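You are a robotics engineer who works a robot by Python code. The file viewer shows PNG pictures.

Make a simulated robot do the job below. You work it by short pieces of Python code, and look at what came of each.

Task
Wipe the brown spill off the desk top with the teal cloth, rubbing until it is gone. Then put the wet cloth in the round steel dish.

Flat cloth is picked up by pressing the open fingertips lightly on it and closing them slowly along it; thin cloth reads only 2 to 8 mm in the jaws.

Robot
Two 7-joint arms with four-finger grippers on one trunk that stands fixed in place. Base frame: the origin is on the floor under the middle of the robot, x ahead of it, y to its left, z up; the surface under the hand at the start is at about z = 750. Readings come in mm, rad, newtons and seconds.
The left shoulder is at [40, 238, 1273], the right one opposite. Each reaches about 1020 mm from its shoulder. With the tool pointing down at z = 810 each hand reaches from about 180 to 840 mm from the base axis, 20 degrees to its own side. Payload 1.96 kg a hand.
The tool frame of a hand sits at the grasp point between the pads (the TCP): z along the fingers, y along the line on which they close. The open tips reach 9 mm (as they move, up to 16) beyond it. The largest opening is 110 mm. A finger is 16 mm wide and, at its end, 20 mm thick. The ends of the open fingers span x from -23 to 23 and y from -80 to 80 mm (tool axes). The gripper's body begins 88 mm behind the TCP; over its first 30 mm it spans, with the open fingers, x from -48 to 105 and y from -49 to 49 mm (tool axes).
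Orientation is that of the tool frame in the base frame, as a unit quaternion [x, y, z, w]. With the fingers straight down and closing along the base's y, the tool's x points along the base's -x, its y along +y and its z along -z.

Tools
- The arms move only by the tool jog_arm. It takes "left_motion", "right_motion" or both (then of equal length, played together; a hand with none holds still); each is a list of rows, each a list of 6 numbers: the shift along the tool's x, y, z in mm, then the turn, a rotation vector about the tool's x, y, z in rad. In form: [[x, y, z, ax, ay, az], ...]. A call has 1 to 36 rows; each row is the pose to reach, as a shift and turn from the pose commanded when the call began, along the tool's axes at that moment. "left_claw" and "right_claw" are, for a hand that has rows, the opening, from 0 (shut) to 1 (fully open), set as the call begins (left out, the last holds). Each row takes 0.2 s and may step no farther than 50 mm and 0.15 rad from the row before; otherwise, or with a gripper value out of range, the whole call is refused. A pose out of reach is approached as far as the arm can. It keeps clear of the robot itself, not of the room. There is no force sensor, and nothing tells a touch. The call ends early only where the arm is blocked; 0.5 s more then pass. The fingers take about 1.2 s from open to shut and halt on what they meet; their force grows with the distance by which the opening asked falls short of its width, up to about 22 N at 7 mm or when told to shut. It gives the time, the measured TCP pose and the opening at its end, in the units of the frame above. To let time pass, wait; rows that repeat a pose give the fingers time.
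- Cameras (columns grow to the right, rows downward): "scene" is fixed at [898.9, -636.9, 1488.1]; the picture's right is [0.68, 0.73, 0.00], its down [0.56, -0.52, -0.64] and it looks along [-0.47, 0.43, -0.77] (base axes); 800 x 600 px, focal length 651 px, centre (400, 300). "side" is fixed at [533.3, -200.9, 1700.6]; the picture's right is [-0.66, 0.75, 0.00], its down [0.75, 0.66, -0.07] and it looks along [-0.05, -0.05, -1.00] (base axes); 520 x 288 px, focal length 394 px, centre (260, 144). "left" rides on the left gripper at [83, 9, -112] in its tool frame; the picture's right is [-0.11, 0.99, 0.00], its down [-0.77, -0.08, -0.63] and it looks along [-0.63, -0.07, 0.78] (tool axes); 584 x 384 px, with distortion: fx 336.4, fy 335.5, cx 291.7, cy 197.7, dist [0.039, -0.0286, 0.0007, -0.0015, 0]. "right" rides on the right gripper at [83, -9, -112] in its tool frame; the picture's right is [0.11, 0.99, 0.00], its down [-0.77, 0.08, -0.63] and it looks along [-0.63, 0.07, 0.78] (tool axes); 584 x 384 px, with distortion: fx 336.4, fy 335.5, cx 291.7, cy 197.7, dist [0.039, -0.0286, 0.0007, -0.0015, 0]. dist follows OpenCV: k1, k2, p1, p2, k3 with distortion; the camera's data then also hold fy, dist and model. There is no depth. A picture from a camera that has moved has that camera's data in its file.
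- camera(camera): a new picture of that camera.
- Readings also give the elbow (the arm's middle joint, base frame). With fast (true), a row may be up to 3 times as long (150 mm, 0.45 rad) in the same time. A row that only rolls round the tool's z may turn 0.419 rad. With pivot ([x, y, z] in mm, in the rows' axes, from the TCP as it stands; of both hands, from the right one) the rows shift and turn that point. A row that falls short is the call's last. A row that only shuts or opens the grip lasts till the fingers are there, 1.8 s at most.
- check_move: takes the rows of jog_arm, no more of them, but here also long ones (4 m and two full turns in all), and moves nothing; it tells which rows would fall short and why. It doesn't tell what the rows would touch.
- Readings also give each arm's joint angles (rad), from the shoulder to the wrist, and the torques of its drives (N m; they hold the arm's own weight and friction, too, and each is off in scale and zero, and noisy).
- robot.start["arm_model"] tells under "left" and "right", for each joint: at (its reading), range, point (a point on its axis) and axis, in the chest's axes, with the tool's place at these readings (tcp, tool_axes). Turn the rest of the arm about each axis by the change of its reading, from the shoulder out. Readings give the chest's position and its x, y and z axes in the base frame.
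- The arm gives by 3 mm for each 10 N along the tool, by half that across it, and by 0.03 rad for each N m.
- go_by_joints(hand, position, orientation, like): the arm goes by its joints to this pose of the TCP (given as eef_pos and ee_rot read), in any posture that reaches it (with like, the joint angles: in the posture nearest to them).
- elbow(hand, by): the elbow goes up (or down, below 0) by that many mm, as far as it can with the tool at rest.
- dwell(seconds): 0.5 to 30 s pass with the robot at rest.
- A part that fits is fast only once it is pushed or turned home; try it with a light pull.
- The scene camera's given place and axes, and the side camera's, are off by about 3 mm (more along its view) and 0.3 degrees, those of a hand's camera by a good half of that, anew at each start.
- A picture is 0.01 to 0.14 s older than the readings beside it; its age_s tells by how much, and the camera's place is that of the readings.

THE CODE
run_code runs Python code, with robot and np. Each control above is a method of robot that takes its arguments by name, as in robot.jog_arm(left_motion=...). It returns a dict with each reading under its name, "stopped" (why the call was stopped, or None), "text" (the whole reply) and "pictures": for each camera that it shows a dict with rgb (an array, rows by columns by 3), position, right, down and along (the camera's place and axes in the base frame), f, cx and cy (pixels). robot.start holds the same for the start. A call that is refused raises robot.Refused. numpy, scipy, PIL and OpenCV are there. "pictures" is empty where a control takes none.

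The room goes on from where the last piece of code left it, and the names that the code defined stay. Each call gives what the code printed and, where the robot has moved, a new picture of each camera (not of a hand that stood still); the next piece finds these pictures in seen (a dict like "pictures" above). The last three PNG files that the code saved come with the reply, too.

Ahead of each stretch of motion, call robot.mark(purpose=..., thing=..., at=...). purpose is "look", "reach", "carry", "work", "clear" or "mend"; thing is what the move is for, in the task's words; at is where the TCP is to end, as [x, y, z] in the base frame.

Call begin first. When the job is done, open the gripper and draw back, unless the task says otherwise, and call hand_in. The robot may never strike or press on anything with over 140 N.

Request:
begin()

```text
The code runs in /workdir/runs/start0.
time_s: 0.0
left_eef_pos: [635.6, -8.8, 1013.5]
left_ee_rot: [0.215, 0.977, 0.0, 0.001]
left_gripper_width: 110.1
left_joint angles: [1.342, 0.187, -1.283, 1.405, 2.086, -2.208, 1.506]
left_joint torques: [31.81, 0.96, 12.03, 5.74, 0.57, -0.08, -0.38]
left_elbow: [470.2, 288.4, 1180.1]
right_eef_pos: [485.3, -551.4, 1014.2]
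right_ee_rot: [0.215, 0.977, 0.0, 0.0]
right_gripper_width: 109.9
right_joint angles: [1.215, -0.096, 1.229, 1.801, 0.876, 2.51, 0.995]
right_joint torques: [41.21, 3.76, -12.11, 5.06, 0.07, 0.08, 0.09]
right_elbow: [459.7, -223.5, 1127.8]
chest position: [0.2, 0.8, 1273.1]
chest axes: [[1.0, 0.0, 0.0], [0.0, 1.0, 0.0], [0.0, 0.0, 1.0]]
at 0 s; pictures: scene, right, left, side
```

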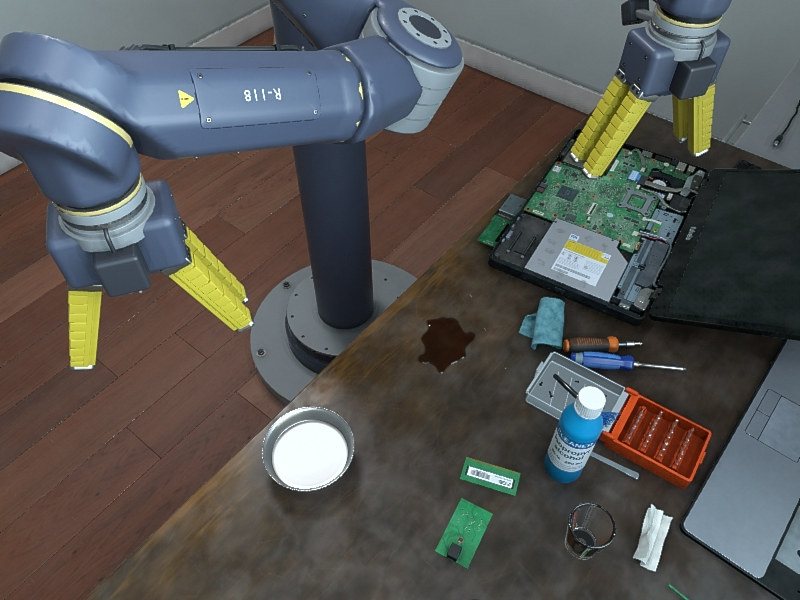

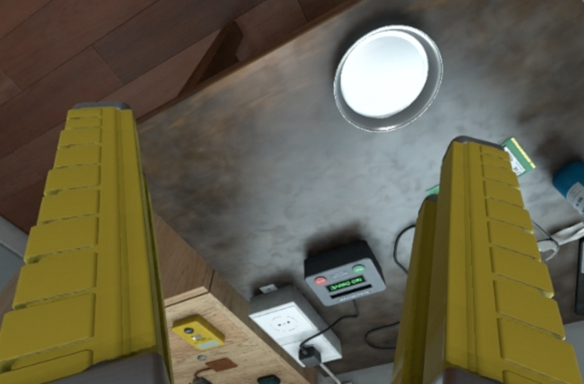

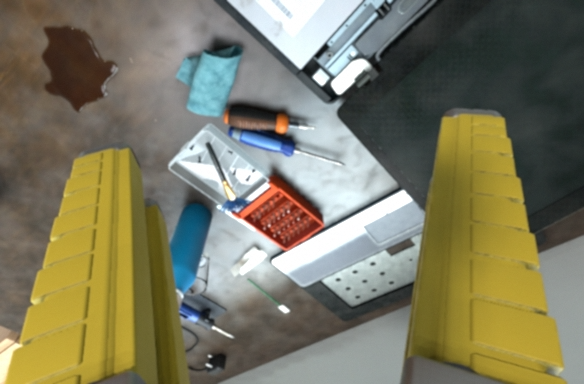

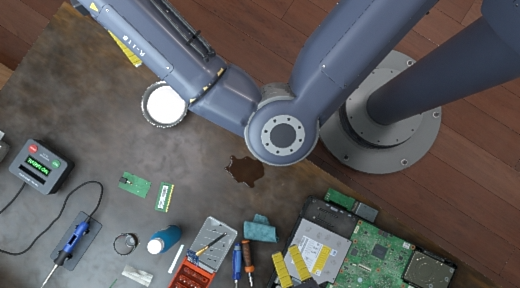

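```python
import numpy as np, cv2
from PIL import Image
from scipy.spatial.transform import Rotation as R
S=robot.start
print(S.keys())
for k,p in S['pictures'].items():
    print(k,{a:(b if a!='rgb' else b.shape) for a,b in p.items()})
print(S['arm_model'])
def crop(p,box,s,name):
    im=Image.fromarray(p['rgb']).crop(box); im=im.resize((im.width*s,im.height*s),Image.BICUBIC); im.save(name)
P=S['pictures']
crop(P['scene'],(400,260,660,420),4,'a.png')
crop(P['left'],(20,0,340,200),4,'b.png')
crop(P['side'],(130,70,330,288),5,'c.png')
```

```text
dict_keys(['stopped', 'text', 'time_s', 'left_eef_pos', 'left_ee_rot', 'left_gripper_width', 'left_joint angles', 'left_joint torques', 'left_elbow', 'right_eef_pos', 'right_ee_rot', 'right_gripper_width', 'right_joint angles', 'right_joint torques', 'right_elbow', 'chest position', 'chest axes', 'pictures', 'arm_model'])
scene {'position': array([ 898.9, -636.9, 1488.1]), 'right': array([0.6806, 0.7327, 0.    ]), 'down': array([ 0.5639, -0.5237, -0.6386]), 'along': array([-0.4679,  0.4346, -0.7696]), 'f': 650.6, 'cx': 400.0, 'cy': 300.0, 'age_s': 0.025, 'rgb': (600, 800, 3)}
right {'position': array([ 406.6, -526.1, 1125.7]), 'right': array([0.3221, 0.9467, 0.001 ]), 'down': array([ 0.7354, -0.2508,  0.6295]), 'along': array([ 0.5962, -0.202 , -0.777 ]), 'f': 336.4, 'cx': 291.7, 'cy': 197.7, 'fy': 335.5, 'dist': array([ 0.039 , -0.0286,  0.0007, -0.0015,  0.    ]), 'model': 'radial', 'age_s': 0.039, 'rgb': (384, 584, 3)}
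left {'position': array([ 563.4,   33.3, 1125.8]), 'right': array([ 0.5162,  0.8564, -0.0014]), 'down': array([ 0.6651, -0.3998,  0.6306]), 'along': array([ 0.5396, -0.3265, -0.7761]), 'f': 336.4, 'cx': 291.7, 'cy': 197.7, 'fy': 335.5, 'dist': array([ 0.039 , -0.0286,  0.0007, -0.0015,  0.    ]), 'model': 'radial', 'age_s': 0.025, 'rgb': (384, 584, 3)}
side {'position': array([ 533.3, -200.9, 1700.6]), 'right': array([-0.6648,  0.747 ,  0.    ]), 'down': array([ 0.7453,  0.6632, -0.0687]), 'along': array([-0.0513, -0.0457, -0.9976]), 'f': 393.9, 'cx': 260.0, 'cy': 144.0, 'age_s': 0.03, 'rgb': (288, 520, 3)}
{'left': {'at': [1.34233, 0.18588, -1.28317, 1.40447, 2.08497, -2.20749, 1.50657], 'range': [[-1.15192, 2.96706], [-0.40143, 2.56563], [-2.56563, 2.56563], [0.03491, 2.51327], [-2.86234, 2.86234], [-2.86234, 2.86234], [-3.00197, 3.00197]], 'point': [[40.0, 161.1, 0.0], [40.0, 238.3, 0.0], [167.1, 262.8, -29.6], [471.4, 288.9, -90.7], [544.5, 201.3, -77.7], [636.0, -8.6, -31.9], [636.1, -8.6, -86.9]], 'axis': [[0.0, -1.0, 0.0], [0.2265, 0.0, 0.974], [-0.9572, -0.1848, 0.2226], [-0.1661, -0.2788, -0.9459], [-0.3921, 0.8988, -0.196], [-0.8075, 0.3132, 0.4998], [-0.0003, 0.0002, 1.0]], 'slides': [False, False, False, False, False, False, False], 'tcp': [636.1, -8.7, -259.8], 'tool_axes': [[-0.9072, 0.4207, -0.0004], [0.4207, 0.9072, -0.0001], [0.0003, -0.0002, -1.0]]}, 'right': {'at': [1.21423, -0.09564, 1.22784, 1.80188, 0.87563, 2.51031, 0.99466], 'range': [[-1.15192, 2.96706], [-0.40143, 2.56563], [-2.56563, 2.56563], [0.03491, 2.51327], [-2.86234, 2.86234], [-2.86234, 2.86234], [-3.00197, 3.00197]], 'point': [[40.0, -161.1, 0.0], [40.0, -238.3, 0.0], [163.8, -225.6, -46.1], [459.5, -227.1, -144.4], [489.1, -333.8, -114.3], [485.0, -552.1, -31.2], [485.1, -552.1, -86.2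]], 'axis': [[0.0, -1.0, 0.0], [-0.349, 0.0, -0.9371], [0.9328, 0.0955, -0.3474], [-0.2986, -0.3347, -0.8938], [-0.0175, -0.9344, 0.3557], [0.4602, -0.734, -0.4994], [0.0006, -0.0007, -1.0]], 'slides': [False, False, False, False, False, False, False], 'tcp': [485.2, -552.2, -259.1], 'tool_axes': [[-0.907, 0.4212, -0.0008], [0.4212, 0.907, -0.0004], [0.0006, -0.0007, -1.0]]}}
at 0 s; pictures: a.png, b.png, c.png
```

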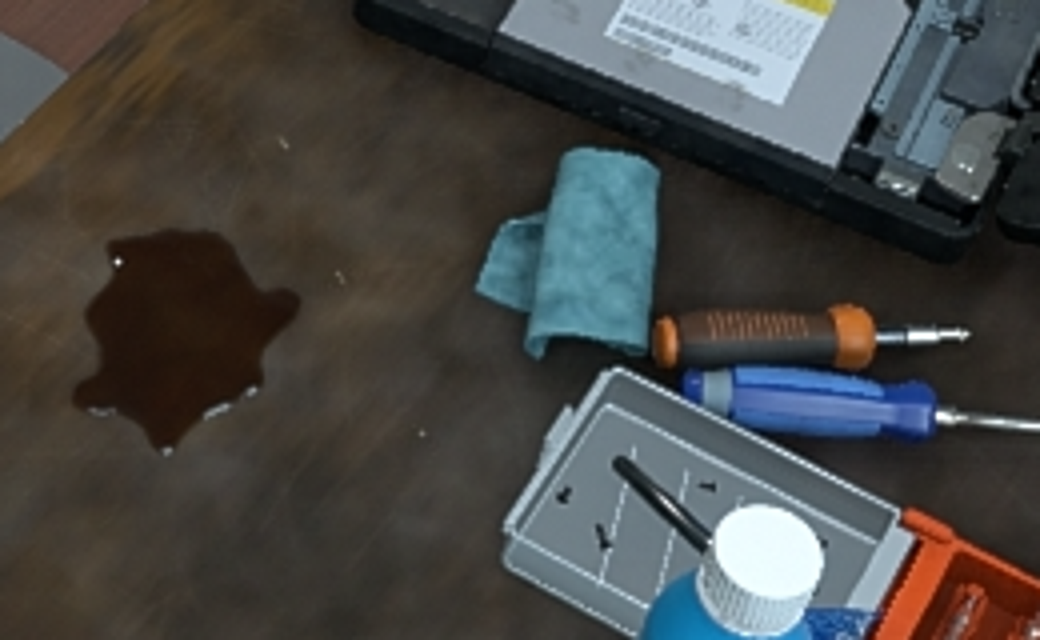

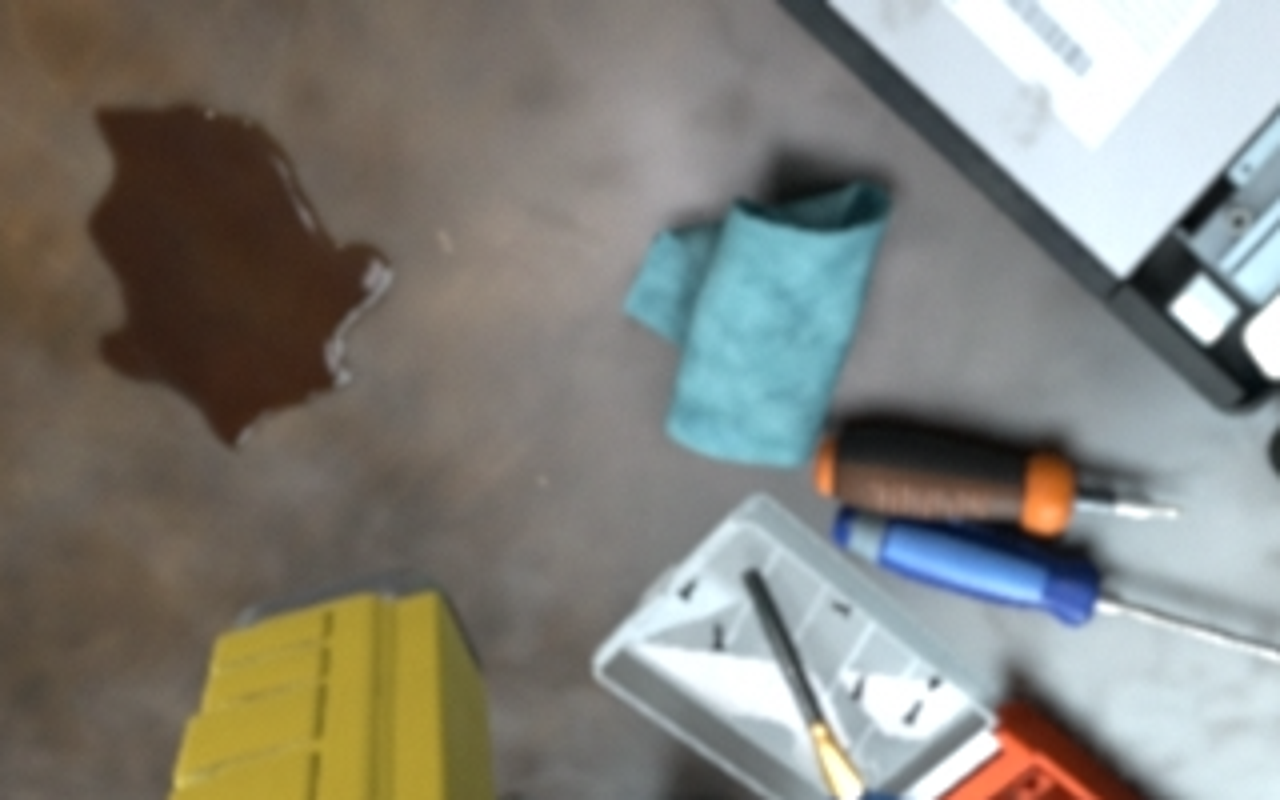

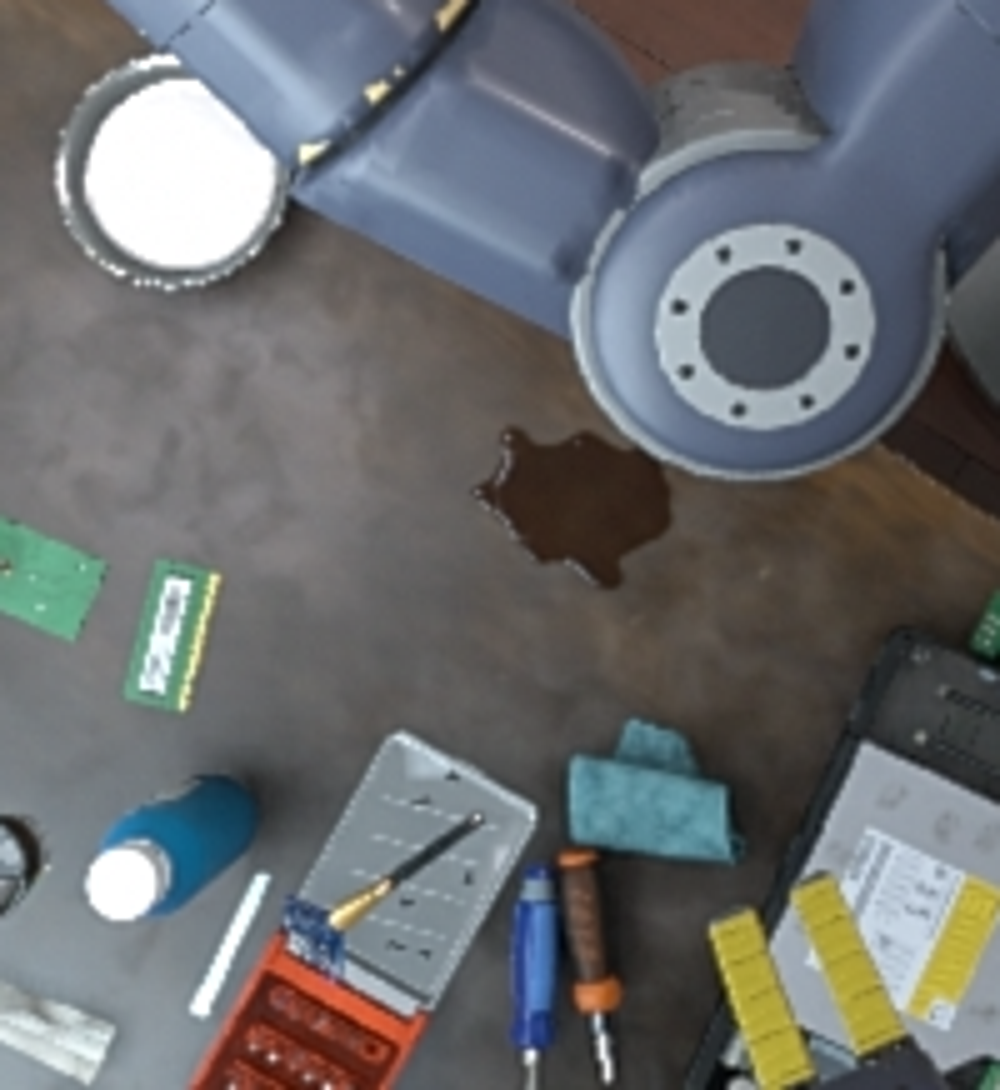

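```python
def ray(p,u,v):
    if 'dist' in p:
        K=np.array([[p['f'],0,p['cx']],[0,p['fy'],p['cy']],[0,0,1]])
        x,y=cv2.undistortPoints(np.array([[[u,v]]],float),K,np.array(p['dist']))[0,0]
    else:
        x,y=(u-p['cx'])/p['f'],(v-p['cy'])/p['f']
    d=np.array(p['along'])+x*np.array(p['right'])+y*np.array(p['down'])
    return np.array(p['position'],float),d/np.linalg.norm(d)
def onz(p,u,v,z=750):
    o,d=ray(p,u,v); return o+d*(z-o[2])/d[2]
def tri(*obs):
    A=np.zeros((3,3));b=np.zeros(3);rs=[]
    for p,u,v in obs:
        o,d=ray(p,u,v);M=np.eye(3)-np.outer(d,d);A+=M;b+=M@o;rs.append((o,M))
    x=np.linalg.solve(A,b)
    return x.round(1),[round(float(np.linalg.norm(M@(x-o))),1) for o,M in rs]
def proj(p,X):
    X=np.atleast_2d(np.array(X,float))-p['position']
    c=np.stack([X@p['right'],X@p['down'],X@p['along']],1)
    if 'dist' in p:
        K=np.array([[p['f'],0,p['cx']],[0,p['fy'],p['cy']],[0,0,1]])
        return cv2.projectPoints(c,np.zeros(3),np.zeros(3),K,np.array(p['dist']))[0][:,0]
    return np.stack([p['cx']+p['f']*c[:,0]/c[:,2],p['cy']+p['f']*c[:,1]/c[:,2]],1)
sc=lambda u,v:(P['scene'],400+u/4-.5,260+v/4-.5)
lf=lambda u,v:(P['left'],20+u/4-.5,v/4-.5)
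sd=lambda u,v:(P['side'],130+u/5-.5,70+v/5-.5)
print('spill tip',tri(sc(167,455),lf(232,447),sd(474,492)))
print('spill tip2',tri(sc(108,243),lf(97,108)))
print('spill lobe',tri(sc(299,300),lf(388,262),sd(612,588)))
print('spill lobe',tri(sc(74,400),lf(102,352),sd(512,427)))
print('speck',tri(sc(422,434),lf(543,481)))
print('speck',tri(sc(340,277),lf(445,240),sd(766,572)))
print('flap corner',tri(sc(476,289),lf(626,308),sd(630,720)))
print('flap corner2',tri(sc(503,224),lf(662,232),sd(682,730)))
print('roll c1',tri(sc(533,358),lf(668,430),sd(572,757)))
print('roll c2',tri(sc(648,355),lf(808,462),sd(572,845)))
print('roll c3',tri(sc(660,170),lf(890,195),sd(738,862)))
print('roll c4',tri(sc(563,155),lf(737,203),sd(727,785)))
print('sd end',tri(sc(655,342),lf(815,467),sd(577,850)))
print('box corner',tri(sc(615,368),lf(760,495),sd(536,808)))
def ortho(p,z,x0,x1,y0,y1,s=2):
    # picture: up = +x, left = +y
    xs=np.arange(x1,x0,-1/s); ys=np.arange(y1,y0,-1/s)
    X,Y=np.meshgrid(xs,ys,indexing='ij')
    uv=proj(p,np.stack([X.ravel(),Y.ravel(),np.full(X.size,z)],1)).astype(np.float32)
    im=cv2.remap(p['rgb'],uv[:,0].reshape(X.shape),uv[:,1].reshape(X.shape),cv2.INTER_CUBIC)
    im=im.copy()
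    for x in range(int(np.ceil(x0/50)*50),int(x1),50):
        r=int((x1-x)*s); cv2.line(im,(0,r),(8,r),(255,255,0),1); cv2.putText(im,str(x),(10,r+4),0,0.4,(255,255,0),1)
        for y in range(int(np.ceil(y0/50)*50),int(y1),50):
            c=int((y1-y)*s); cv2.drawMarker(im,(c,r),(255,255,0),cv2.MARKER_CROSS,5,1)
    for y in range(int(np.ceil(y0/50)*50),int(y1),50):
        c=int((y1-y)*s); cv2.putText(im,str(y),(c-14,12),0,0.4,(255,255,0),1)
    return im
Image.fromarray(ortho(P['scene'],750,300,800,-550,50)).save('a.png')
Image.fromarray(ortho(P['side'],750,300,800,-550,50)).save('b.png')
Image.fromarray(ortho(P['left'],750,350,700,-300,50,3)).save('c.png')
```

```text
spill tip (array([ 583.4, -269.4,  754.4]), [0.8, 1.6, 1.2])
spill tip2 (array([ 505.9, -220.4,  754.3]), [0.2, 0.2])
spill lobe (array([ 571.1, -189.4,  754.7]), [1.0, 2.7, 3.6])
spill lobe (array([ 547. , -276.5,  754.3]), [0.4, 2.0, 2.3])
speck (array([ 635.9, -200. ,  754.2]), [0.5, 0.5])
speck (array([ 552.9, -157.2,  749.1]), [17.0, 24.3, 37.3])
flap corner (array([ 611.7, -142. ,  757.9]), [1.3, 2.4, 3.5])
flap corner2 (array([ 600.5, -118.6,  763.4]), [1.5, 2.2, 3.0])
roll c1 (array([ 643.6, -152.6,  761.5]), [0.6, 3.1, 2.7])
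roll c2 (array([ 671.8, -124.8,  763.8]), [0.8, 3.6, 4.4])
roll c3 (array([625.2, -60.7, 768.1]), [0.8, 4.2, 4.7])
roll c4 (array([603. , -90.1, 781.3]), [1.1, 1.8, 2.7])
sd end (array([ 671.8, -122. ,  768.7]), [1.1, 2.8, 3.8])
box corner (array([ 670.3, -144.2,  769.4]), [2.8, 4.0, 5.8])
at 0 s; pictures: a.png, b.png, c.png
```

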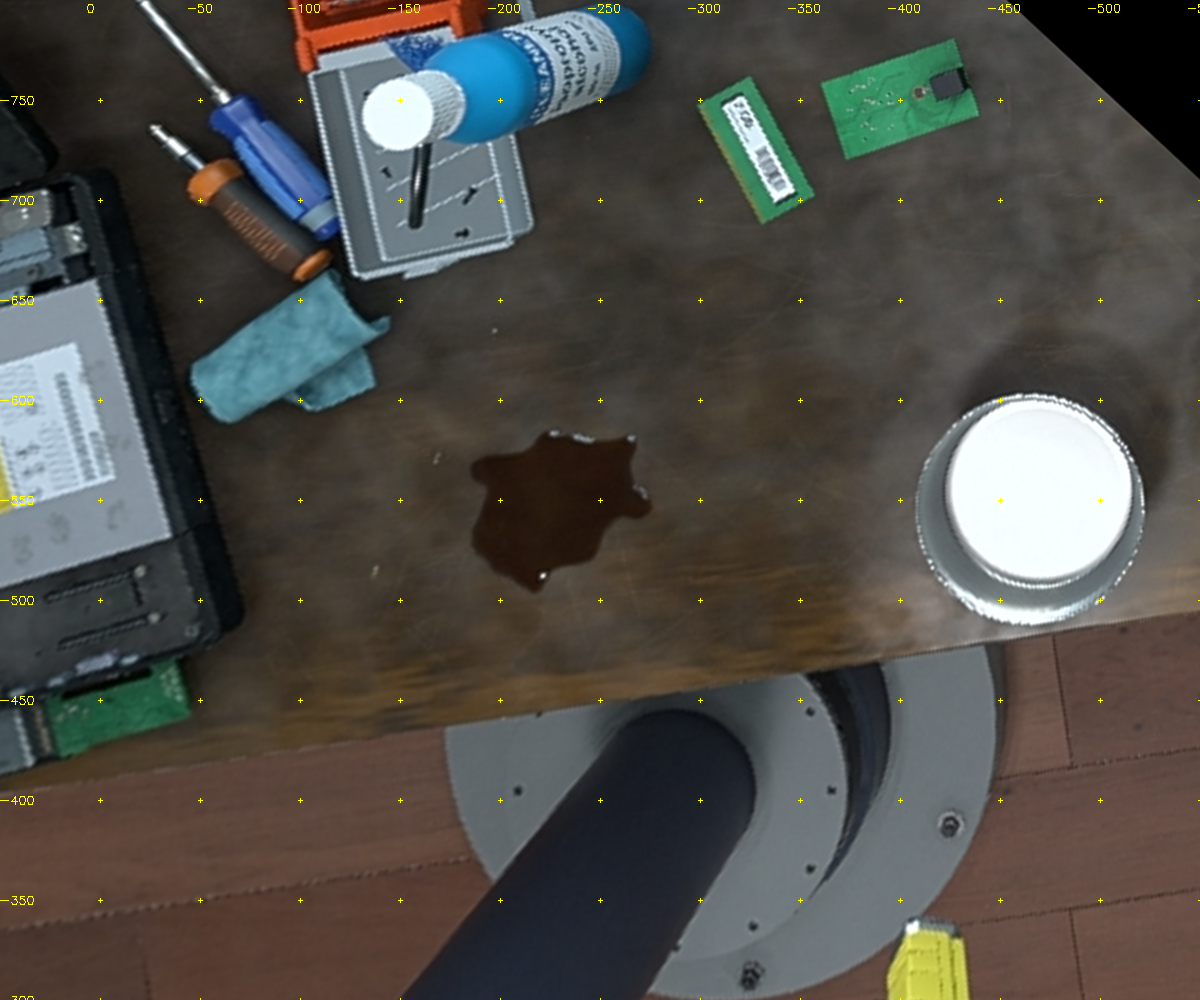

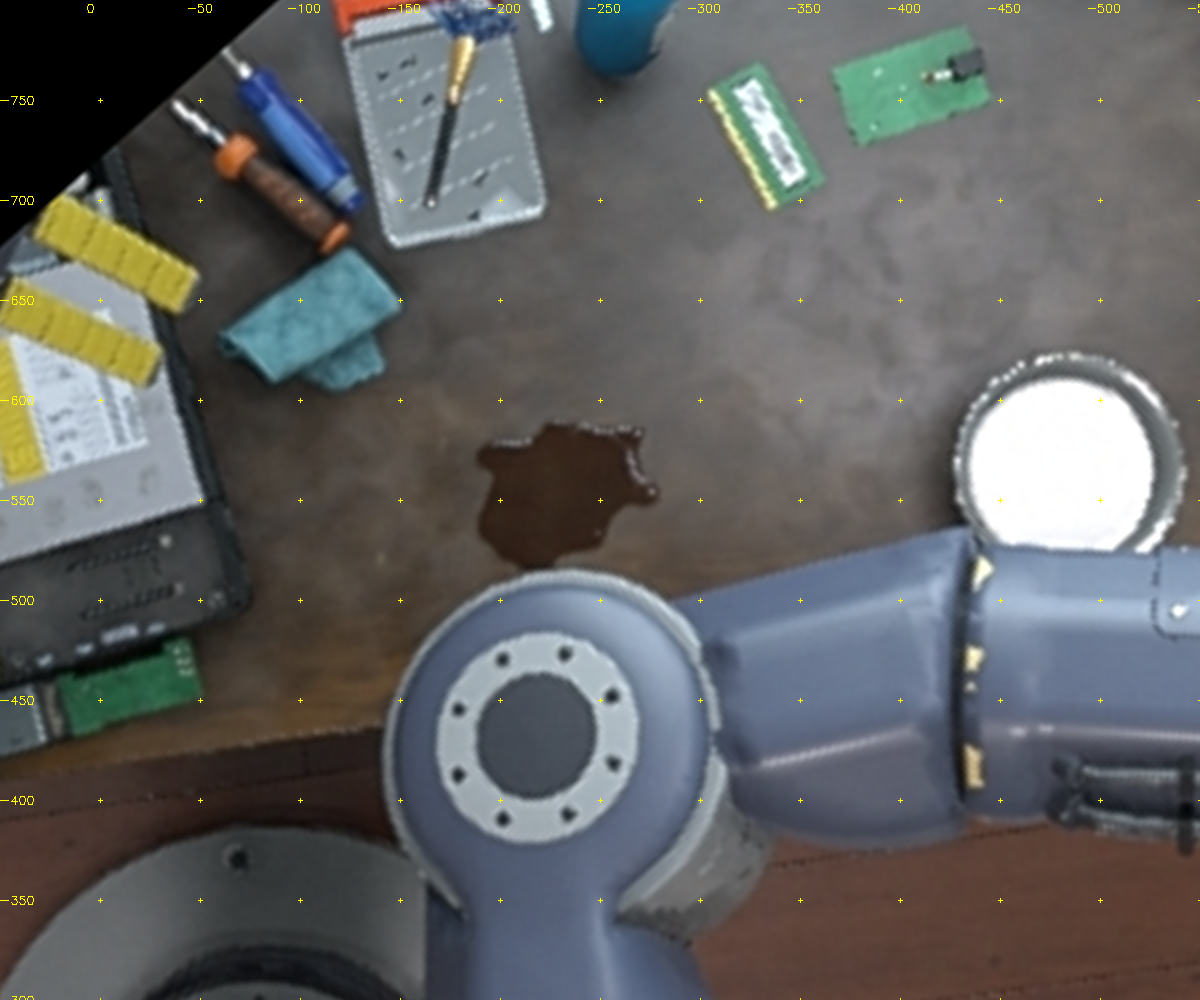

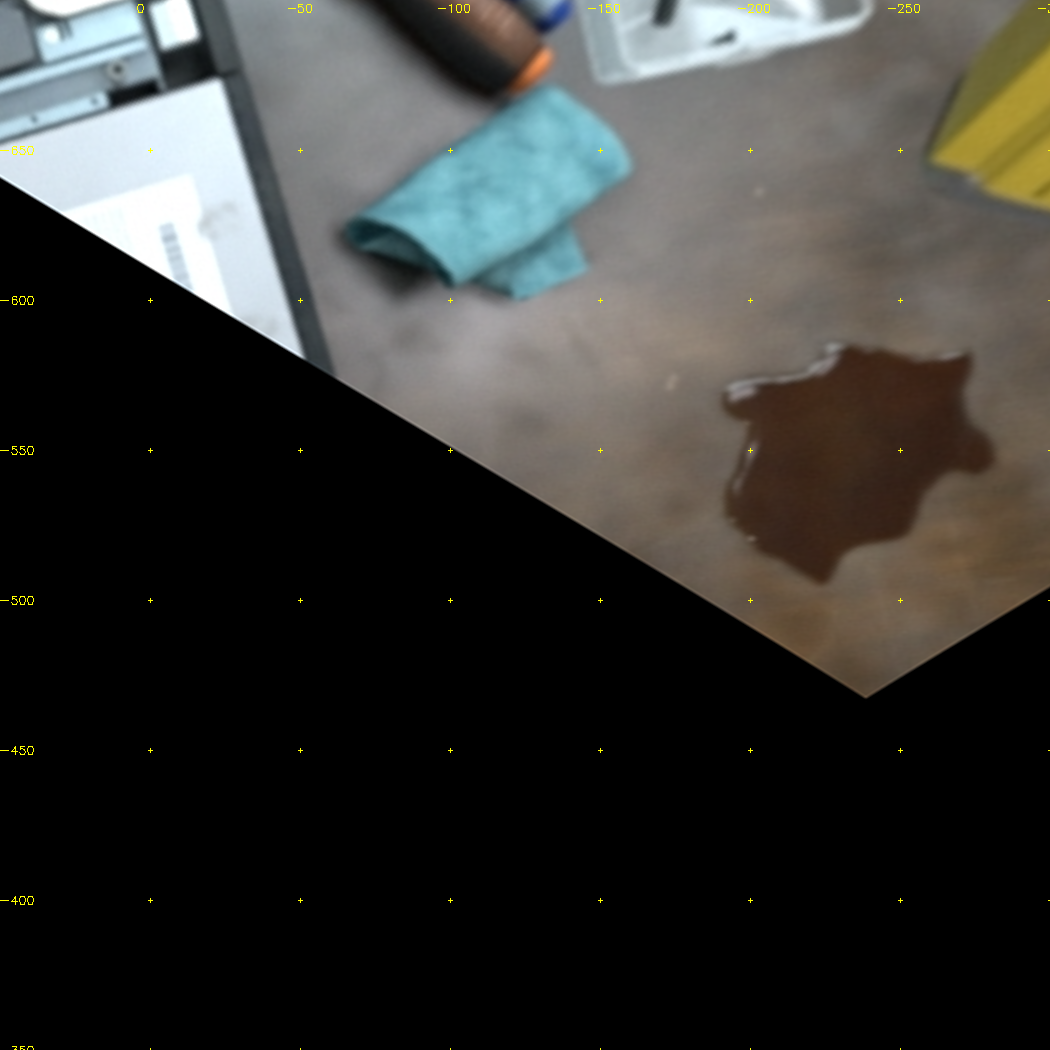

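```python
def crop(p,box,s,name=None):
    im=Image.fromarray(p['rgb']).crop(box); im=im.resize((im.width*s,im.height*s),Image.LANCZOS)
    if name: im.save(name)
    return im
crop(P['scene'],(505,285,595,365),12,'a.png')
crop(P['left'],(165,30,265,130),10,'b.png')
crop(P['side'],(232,204,292,254),18,'c.png')
```

```text
at 0 s; pictures: a.png, b.png, c.png
```

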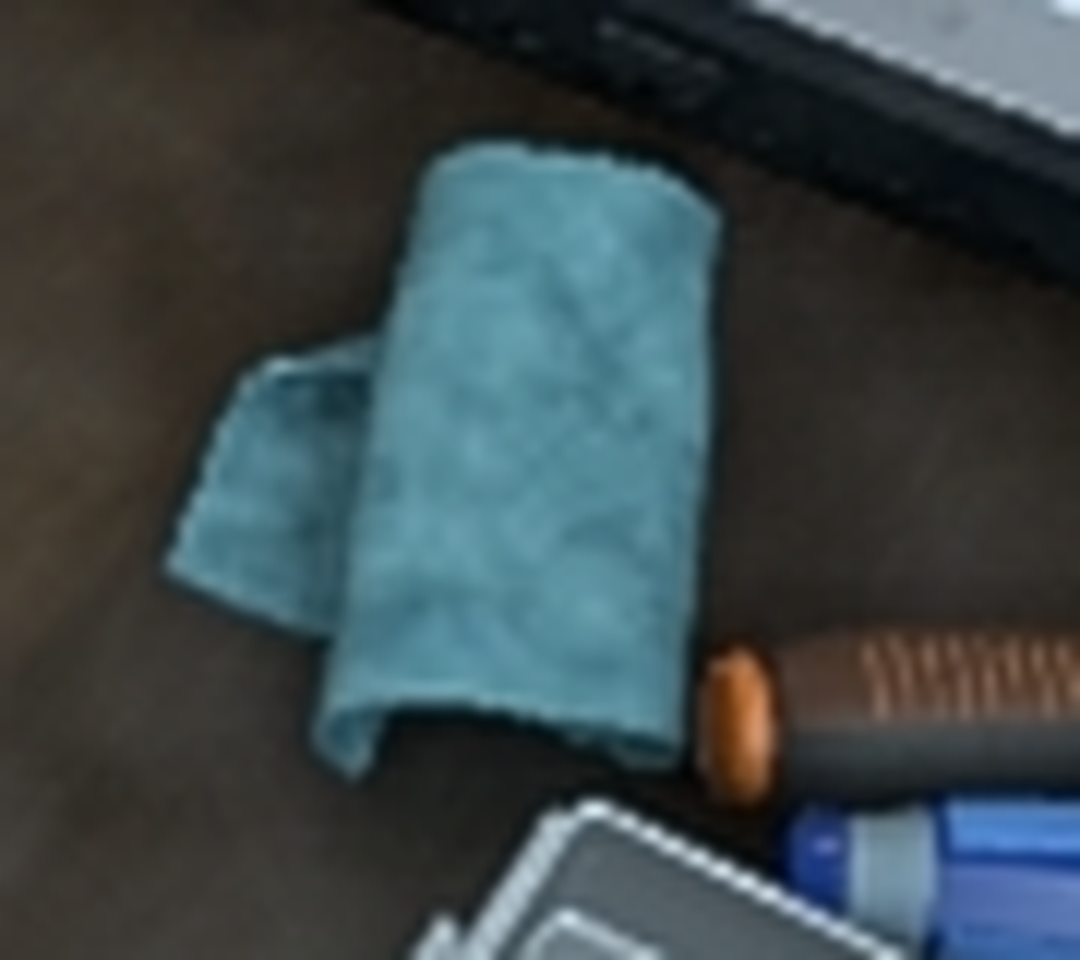

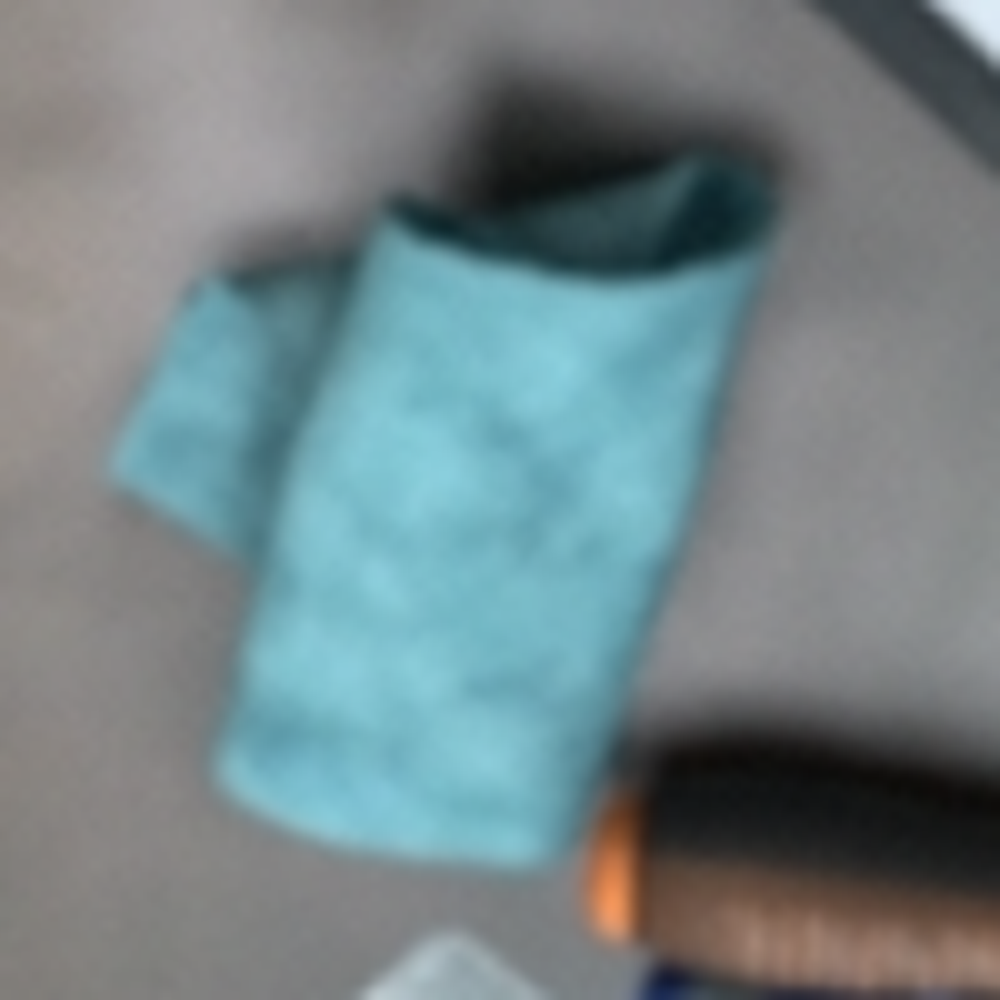

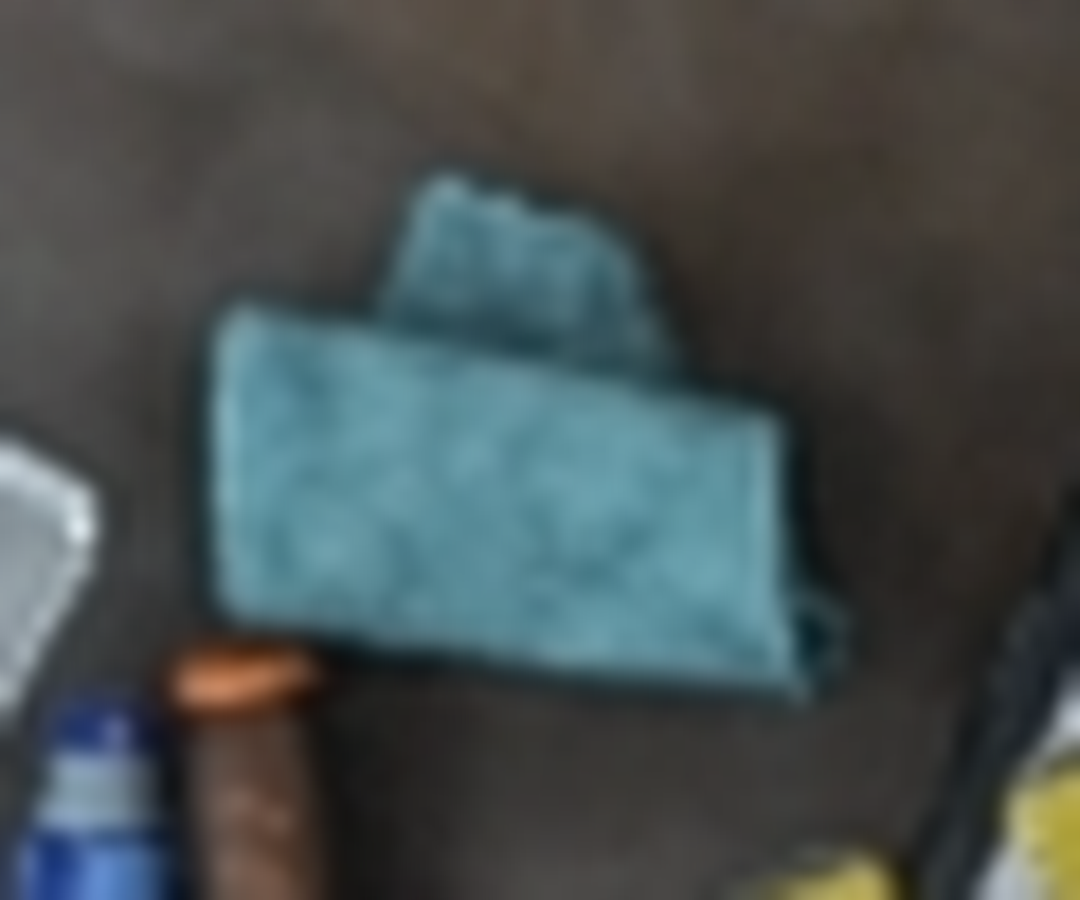

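```python
from scipy.spatial.transform import Slerp
def down(yaw_deg):
    # fingers straight down, closing line (tool y) at yaw_deg from base x
    a=np.radians(yaw_deg); y=np.array([np.cos(a),np.sin(a),0]); z=np.array([0,0,-1.]); x=np.cross(y,z)
    return R.from_matrix(np.stack([x,y,z],1))
cmd={h:(np.array(S[h+'_eef_pos'],float),R.from_quat(S[h+'_ee_rot'])) for h in('left','right')}
def rows_of(h,poses):
    p0,r0=cmd[h]
    return [list(map(float,np.r_[r0.inv().apply(np.array(p,float)-p0),(r0.inv()*r).as_rotvec()])) for p,r in poses]
def ease(n):
    t=np.arange(1,n+1)/n
    return 0.5*(t*t*(3-2*t))+0.5*(0.5-0.5*np.cos(np.pi*t))
def bez(ctrl,r0,r1,n):
    ctrl=np.array(ctrl,float); T=np.linspace(0,1,400)
    def B(t):
        c=ctrl.copy()
        while len(c)>1: c=c[:-1]*(1-t)+c[1:]*t
        return c[0]
    pts=np.array([B(t) for t in T]); L=np.r_[0,np.cumsum(np.linalg.norm(np.diff(pts,axis=0),axis=1))]
    sl=Slerp([0,1],R.concatenate([r0,r1])); out=[]
    for s in ease(n):
        s=min(s,1.0)
        out.append((np.array([np.interp(s*L[-1],L,pts[:,k]) for k in range(3)]),sl(s)))
    return out
def steps(h,poses):
    ps=[cmd[h]]+poses
    return max(np.linalg.norm(b[0]-a[0]) for a,b in zip(ps,ps[1:])),max((a[1].inv()*b[1]).magnitude() for a,b in zip(ps,ps[1:]))
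def go(right=None,left=None,**kw):
    a={}
    if right: a['right_motion']=rows_of('right',right)
    if left: a['left_motion']=rows_of('left',left)
    r=robot.jog_arm(**a,**kw)
    if right: cmd['right']=(np.array(right[-1][0],float),right[-1][1])
    if left: cmd['left']=(np.array(left[-1][0],float),left[-1][1])
    print('t',r['time_s'],'stopped',r['stopped'])
    for h,u in(('right',right),('left',left)):
        if u: print(h,r[h+'_eef_pos'],'cmd',cmd[h][0].round(1),'rot err',(R.from_quat(r[h+'_ee_rot'])*cmd[h][1].inv()).as_rotvec().round(3),'w',r[h+'_gripper_width'],'tq',r[h+'_joint torques'])
    return r
n=17
pr=bez([cmd['right'][0],[560,-300,1000],[625,-115,930],[630,-100,850]],cmd['right'][1],down(35),n)
pl=bez([cmd['left'][0],[590,210,1013]],cmd['left'][1],down(20),12); pl+= [pl[-1]]*(n-12)
print(steps('right',pr),steps('left',pl))
c=robot.check_move(right_motion=rows_of('right',pr),left_motion=rows_of('left',pl)); print(c['text'])
full=pr+[(np.array(p,float),down(35)) for p in ([630,-100,770],[630,-100,820],[545,-232,800],[500,-180,765],[590,-290,765],[565,-478,850],[565,-478,790])]
c=robot.check_move(right_motion=rows_of('right',full),left_motion=rows_of('left',pl+[pl[-1]]*7)); print(c['text'])
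```

```text
(np.float64(47.073068278027016), 0.04751003779684117) (np.float64(28.301150490235056), 0.09984656035713994)
right hand would fall short: row 10, 11, 12, 13, 14, 15, 16, 17 (row 10: joint 2, 3 at its end (1 is at the shoulder); short by 35.0 mm and 0.035 rad; no clear posture reaches the last pose from here; it does with the tool turned by [0.052, 0.262, 0.0] rad about the base axes)
right hand would fall short: row 10, 11, 12, 13, 14, 15, 16, 17, 18, 19, 20, 21, 22 (row 10: joint 2, 3 at its end (1 is at the shoulder); short by 35.0 mm and 0.035 rad; another posture of the arm reaches the last pose)
at 0 s; pictures: scene, side
```

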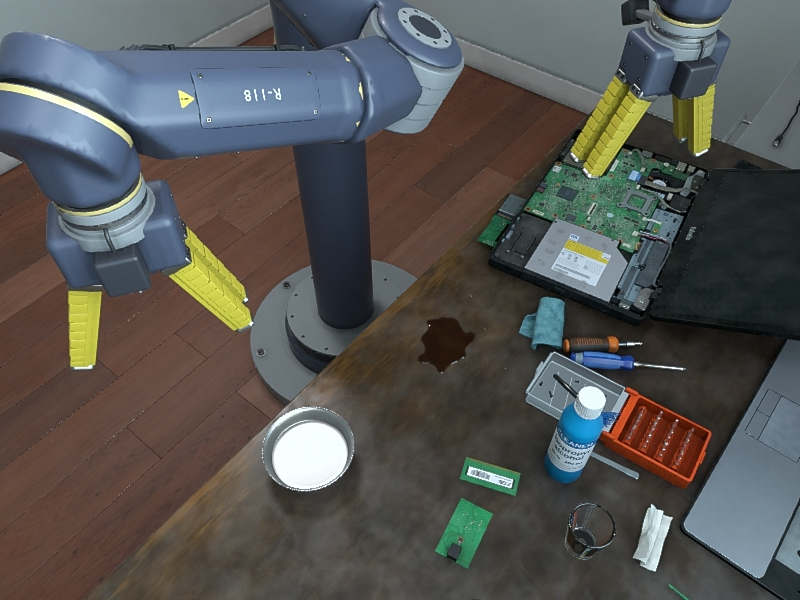

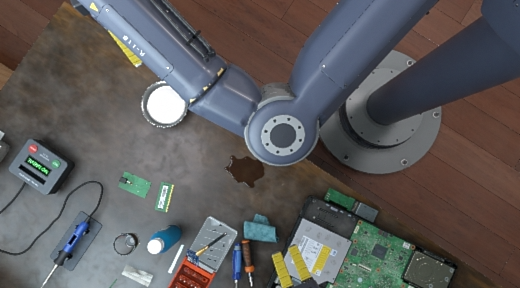

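```python
from scipy.optimize import least_squares
AM=S['arm_model']; CH=np.array([0,0,1273.])
def fk(h,q,allp=False):
    m=AM[h]; Rr=np.eye(3); t=np.zeros(3); pts=[];axs=[]
    for i in range(7):
        a=np.array(m['axis'][i]);a=a/np.linalg.norm(a); p=np.array(m['point'][i])
        pts.append(Rr@p+t+CH); axs.append(Rr@a)
        Ri=R.from_rotvec(a*(q[i]-m['at'][i])).as_matrix()
        t=t+Rr@(p-Ri@p); Rr=Rr@Ri
    pos=Rr@np.array(m['tcp'])+t+CH; rot=R.from_matrix(Rr@np.array(m['tool_axes']).T)
    return (pos,rot,np.array(pts),np.array(axs)) if allp else (pos,rot)
def ik(h,p,r,q0,w=1e-3):
    rg=np.array(AM[h]['range'])
    q0=np.clip(q0,rg[:,0]+1e-3,rg[:,1]-1e-3)
    def f(q):
        a,b=fk(h,q); return np.r_[(a-p)/100,(b*r.inv()).as_rotvec()*3,w*(q-q0)]
    s=least_squares(f,q0,bounds=(rg[:,0],rg[:,1]),max_nfev=80)
    return s.x,np.linalg.norm(s.fun[:6])
rng=np.random.default_rng(0)
q0=np.array(S['right_joint angles']); rg=np.array(AM['right']['range'])
print(fk('right',q0)[0])
for yaw in(35,-145):
  sols=[]
  for i in range(40):
    q,e=ik('right',np.array([630,-100,800.]),down(yaw),rng.uniform(rg[:,0],rg[:,1]))
    if e<1e-2: sols.append(q)
  sols.sort(key=lambda q:np.abs(q-q0).sum())
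  print('yaw',yaw)
  for q in sols: print(q.round(2),'elbow',fk('right',q,True)[2][3].round(),'margin',np.minimum(q-rg[:,0],rg[:,1]-q).min().round(2))
```

```text
[ 485.59926991 -551.89940149 1013.72166196]
yaw 35
[ 0.6  -0.06 -0.29  1.37  2.22  2.57 -2.9 ] elbow [ 316. -201.  927.] margin 0.1
[ 0.69  0.13 -0.61  1.37  2.72  2.4  -2.5 ] elbow [ 343. -276.  951.] margin 0.14
[ 0.63  0.01 -0.41  1.37  1.27 -2.53  2.4 ] elbow [ 325. -231.  933.] margin 0.34
[ 0.63  0.02 -0.43  1.37  1.28 -2.52  2.4 ] elbow [ 326. -234.  934.] margin 0.34
[ 1.23  0.37 -1.66  1.37  1.75 -1.55  2.46] elbow [ 438. -369. 1128.] margin 0.54
[ 1.23  0.37 -1.67  1.37  1.75 -1.54  2.46] elbow [ 439. -369. 1130.] margin 0.54
[ 1.08  0.37 -1.39  1.37  1.67 -1.77  2.49] elbow [ 417. -367. 1077.] margin 0.51
[ 1.06  0.36 -1.36  1.37  1.66 -1.8   2.5 ] elbow [ 413. -365. 1070.] margin 0.51
[ 0.99  0.35 -1.24  1.37  1.63 -1.89  2.5 ] elbow [ 403. -360. 1049.] margin 0.5
[ 1.21  0.37 -1.63  1.37 -2.34  1.58 -1.61] elbow [ 436. -370. 1122.] margin 0.53
[ 1.13  0.37 -1.48  1.37 -2.48  1.7  -1.69] elbow [ 424. -369. 1094.] margin 0.38
[ 1.09  0.37 -1.42  1.37 -2.54  1.75 -1.73] elbow [ 419. -368. 1082.] margin 0.32
[ 1.55  0.25 -2.26  1.37  1.99 -1.03  2.32] elbow [ 475. -322. 1242.] margin 0.3
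[ 1.04  0.36 -1.33  1.37 -2.64  1.83 -1.79] elbow [ 411. -364. 1064.] margin 0.22
[ 1.49  0.29 -2.14  1.37 -1.84  1.14 -1.4 ] elbow [ 469. -337. 1220.] margin 0.42
yaw -145
[ 0.59 -0.4   0.22  1.37  1.74  2.41 -0.09] elbow [295. -72. 950.] margin 0.0
[ 0.59 -0.4   0.22  1.37  1.74  2.41 -0.09] elbow [295. -72. 950.] margin 0.0
[ 0.59 -0.4   0.22  1.37  1.74  2.41 -0.09] elbow [295. -72. 950.] margin 0.0
[ 0.59 -0.4   0.22  1.37  1.74  2.41 -0.09] elbow [295. -72. 950.] margin 0.0
[ 0.59 -0.4   0.22  1.37  1.74  2.41 -0.09] elbow [295. -72. 950.] margin 0.0
[ 0.67  0.09 -0.54  1.37  2.6   2.46  0.54] elbow [ 336. -259.  943.] margin 0.26
[ 0.73  0.17 -0.71  1.37  2.86  2.33  0.76] elbow [ 352. -294.  962.] margin 0.0
[ 0.73  0.17 -0.71  1.37  2.86  2.33  0.76] elbow [ 352. -294.  962.] margin 0.0
[ 1.02  0.36 -1.3   1.37 -2.67  1.85  1.33] elbow [ 408. -363. 1059.] margin 0.19
[ 1.15  0.37 -1.52  1.37 -2.44  1.67  1.47] elbow [ 427. -370. 1100.] margin 0.42
[ 1.19  0.38 -1.59  1.37 -2.38  1.61  1.51] elbow [ 433. -370. 1114.] margin 0.49
[ 1.22  0.37 -1.64  1.37 -2.32  1.57  1.54] elbow [ 437. -369. 1124.] margin 0.54
[ 1.27  0.37 -1.73  1.37 -2.24  1.49  1.59] elbow [ 444. -367. 1142.] margin 0.63
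[ 1.3   0.36 -1.79  1.37 -2.19  1.45  1.61] elbow [ 448. -365. 1152.] margin 0.67
[ 1.36  0.35 -1.89  1.37 -2.09  1.36  1.66] elbow [ 455. -360. 1172.] margin 0.67
[ 1.41  0.33 -1.98  1.37 -2.    1.28  1.69] elbow [ 461. -353. 1190.] margin 0.58
[ 0.58 -0.14 -0.18  1.37  1.04 -2.58 -0.91] elbow [ 308. -172.  926.] margin 0.27
[ 0.91  0.31 -1.09  1.37  1.59 -2.02 -0.63] elbow [ 389. -347. 1022.] margin 0.72
[ 1.04  0.36 -1.33  1.37  1.65 -1.82 -0.64] elbow [ 411. -364. 1065.] margin 0.76
[ 1.38  0.34 -1.94  1.37  1.84 -1.32 -0.73] elbow [ 458. -357. 1182.] margin 0.63
[ 1.46  0.3  -2.09  1.37  1.9  -1.19 -0.76] elbow [ 466. -344. 1210.] margin 0.48
[ 1.51  0.28 -2.18  1.37  1.94 -1.11 -0.79] elbow [ 471. -333. 1227.] margin 0.39
at 0 s; pictures: none, as the robot has not moved
```

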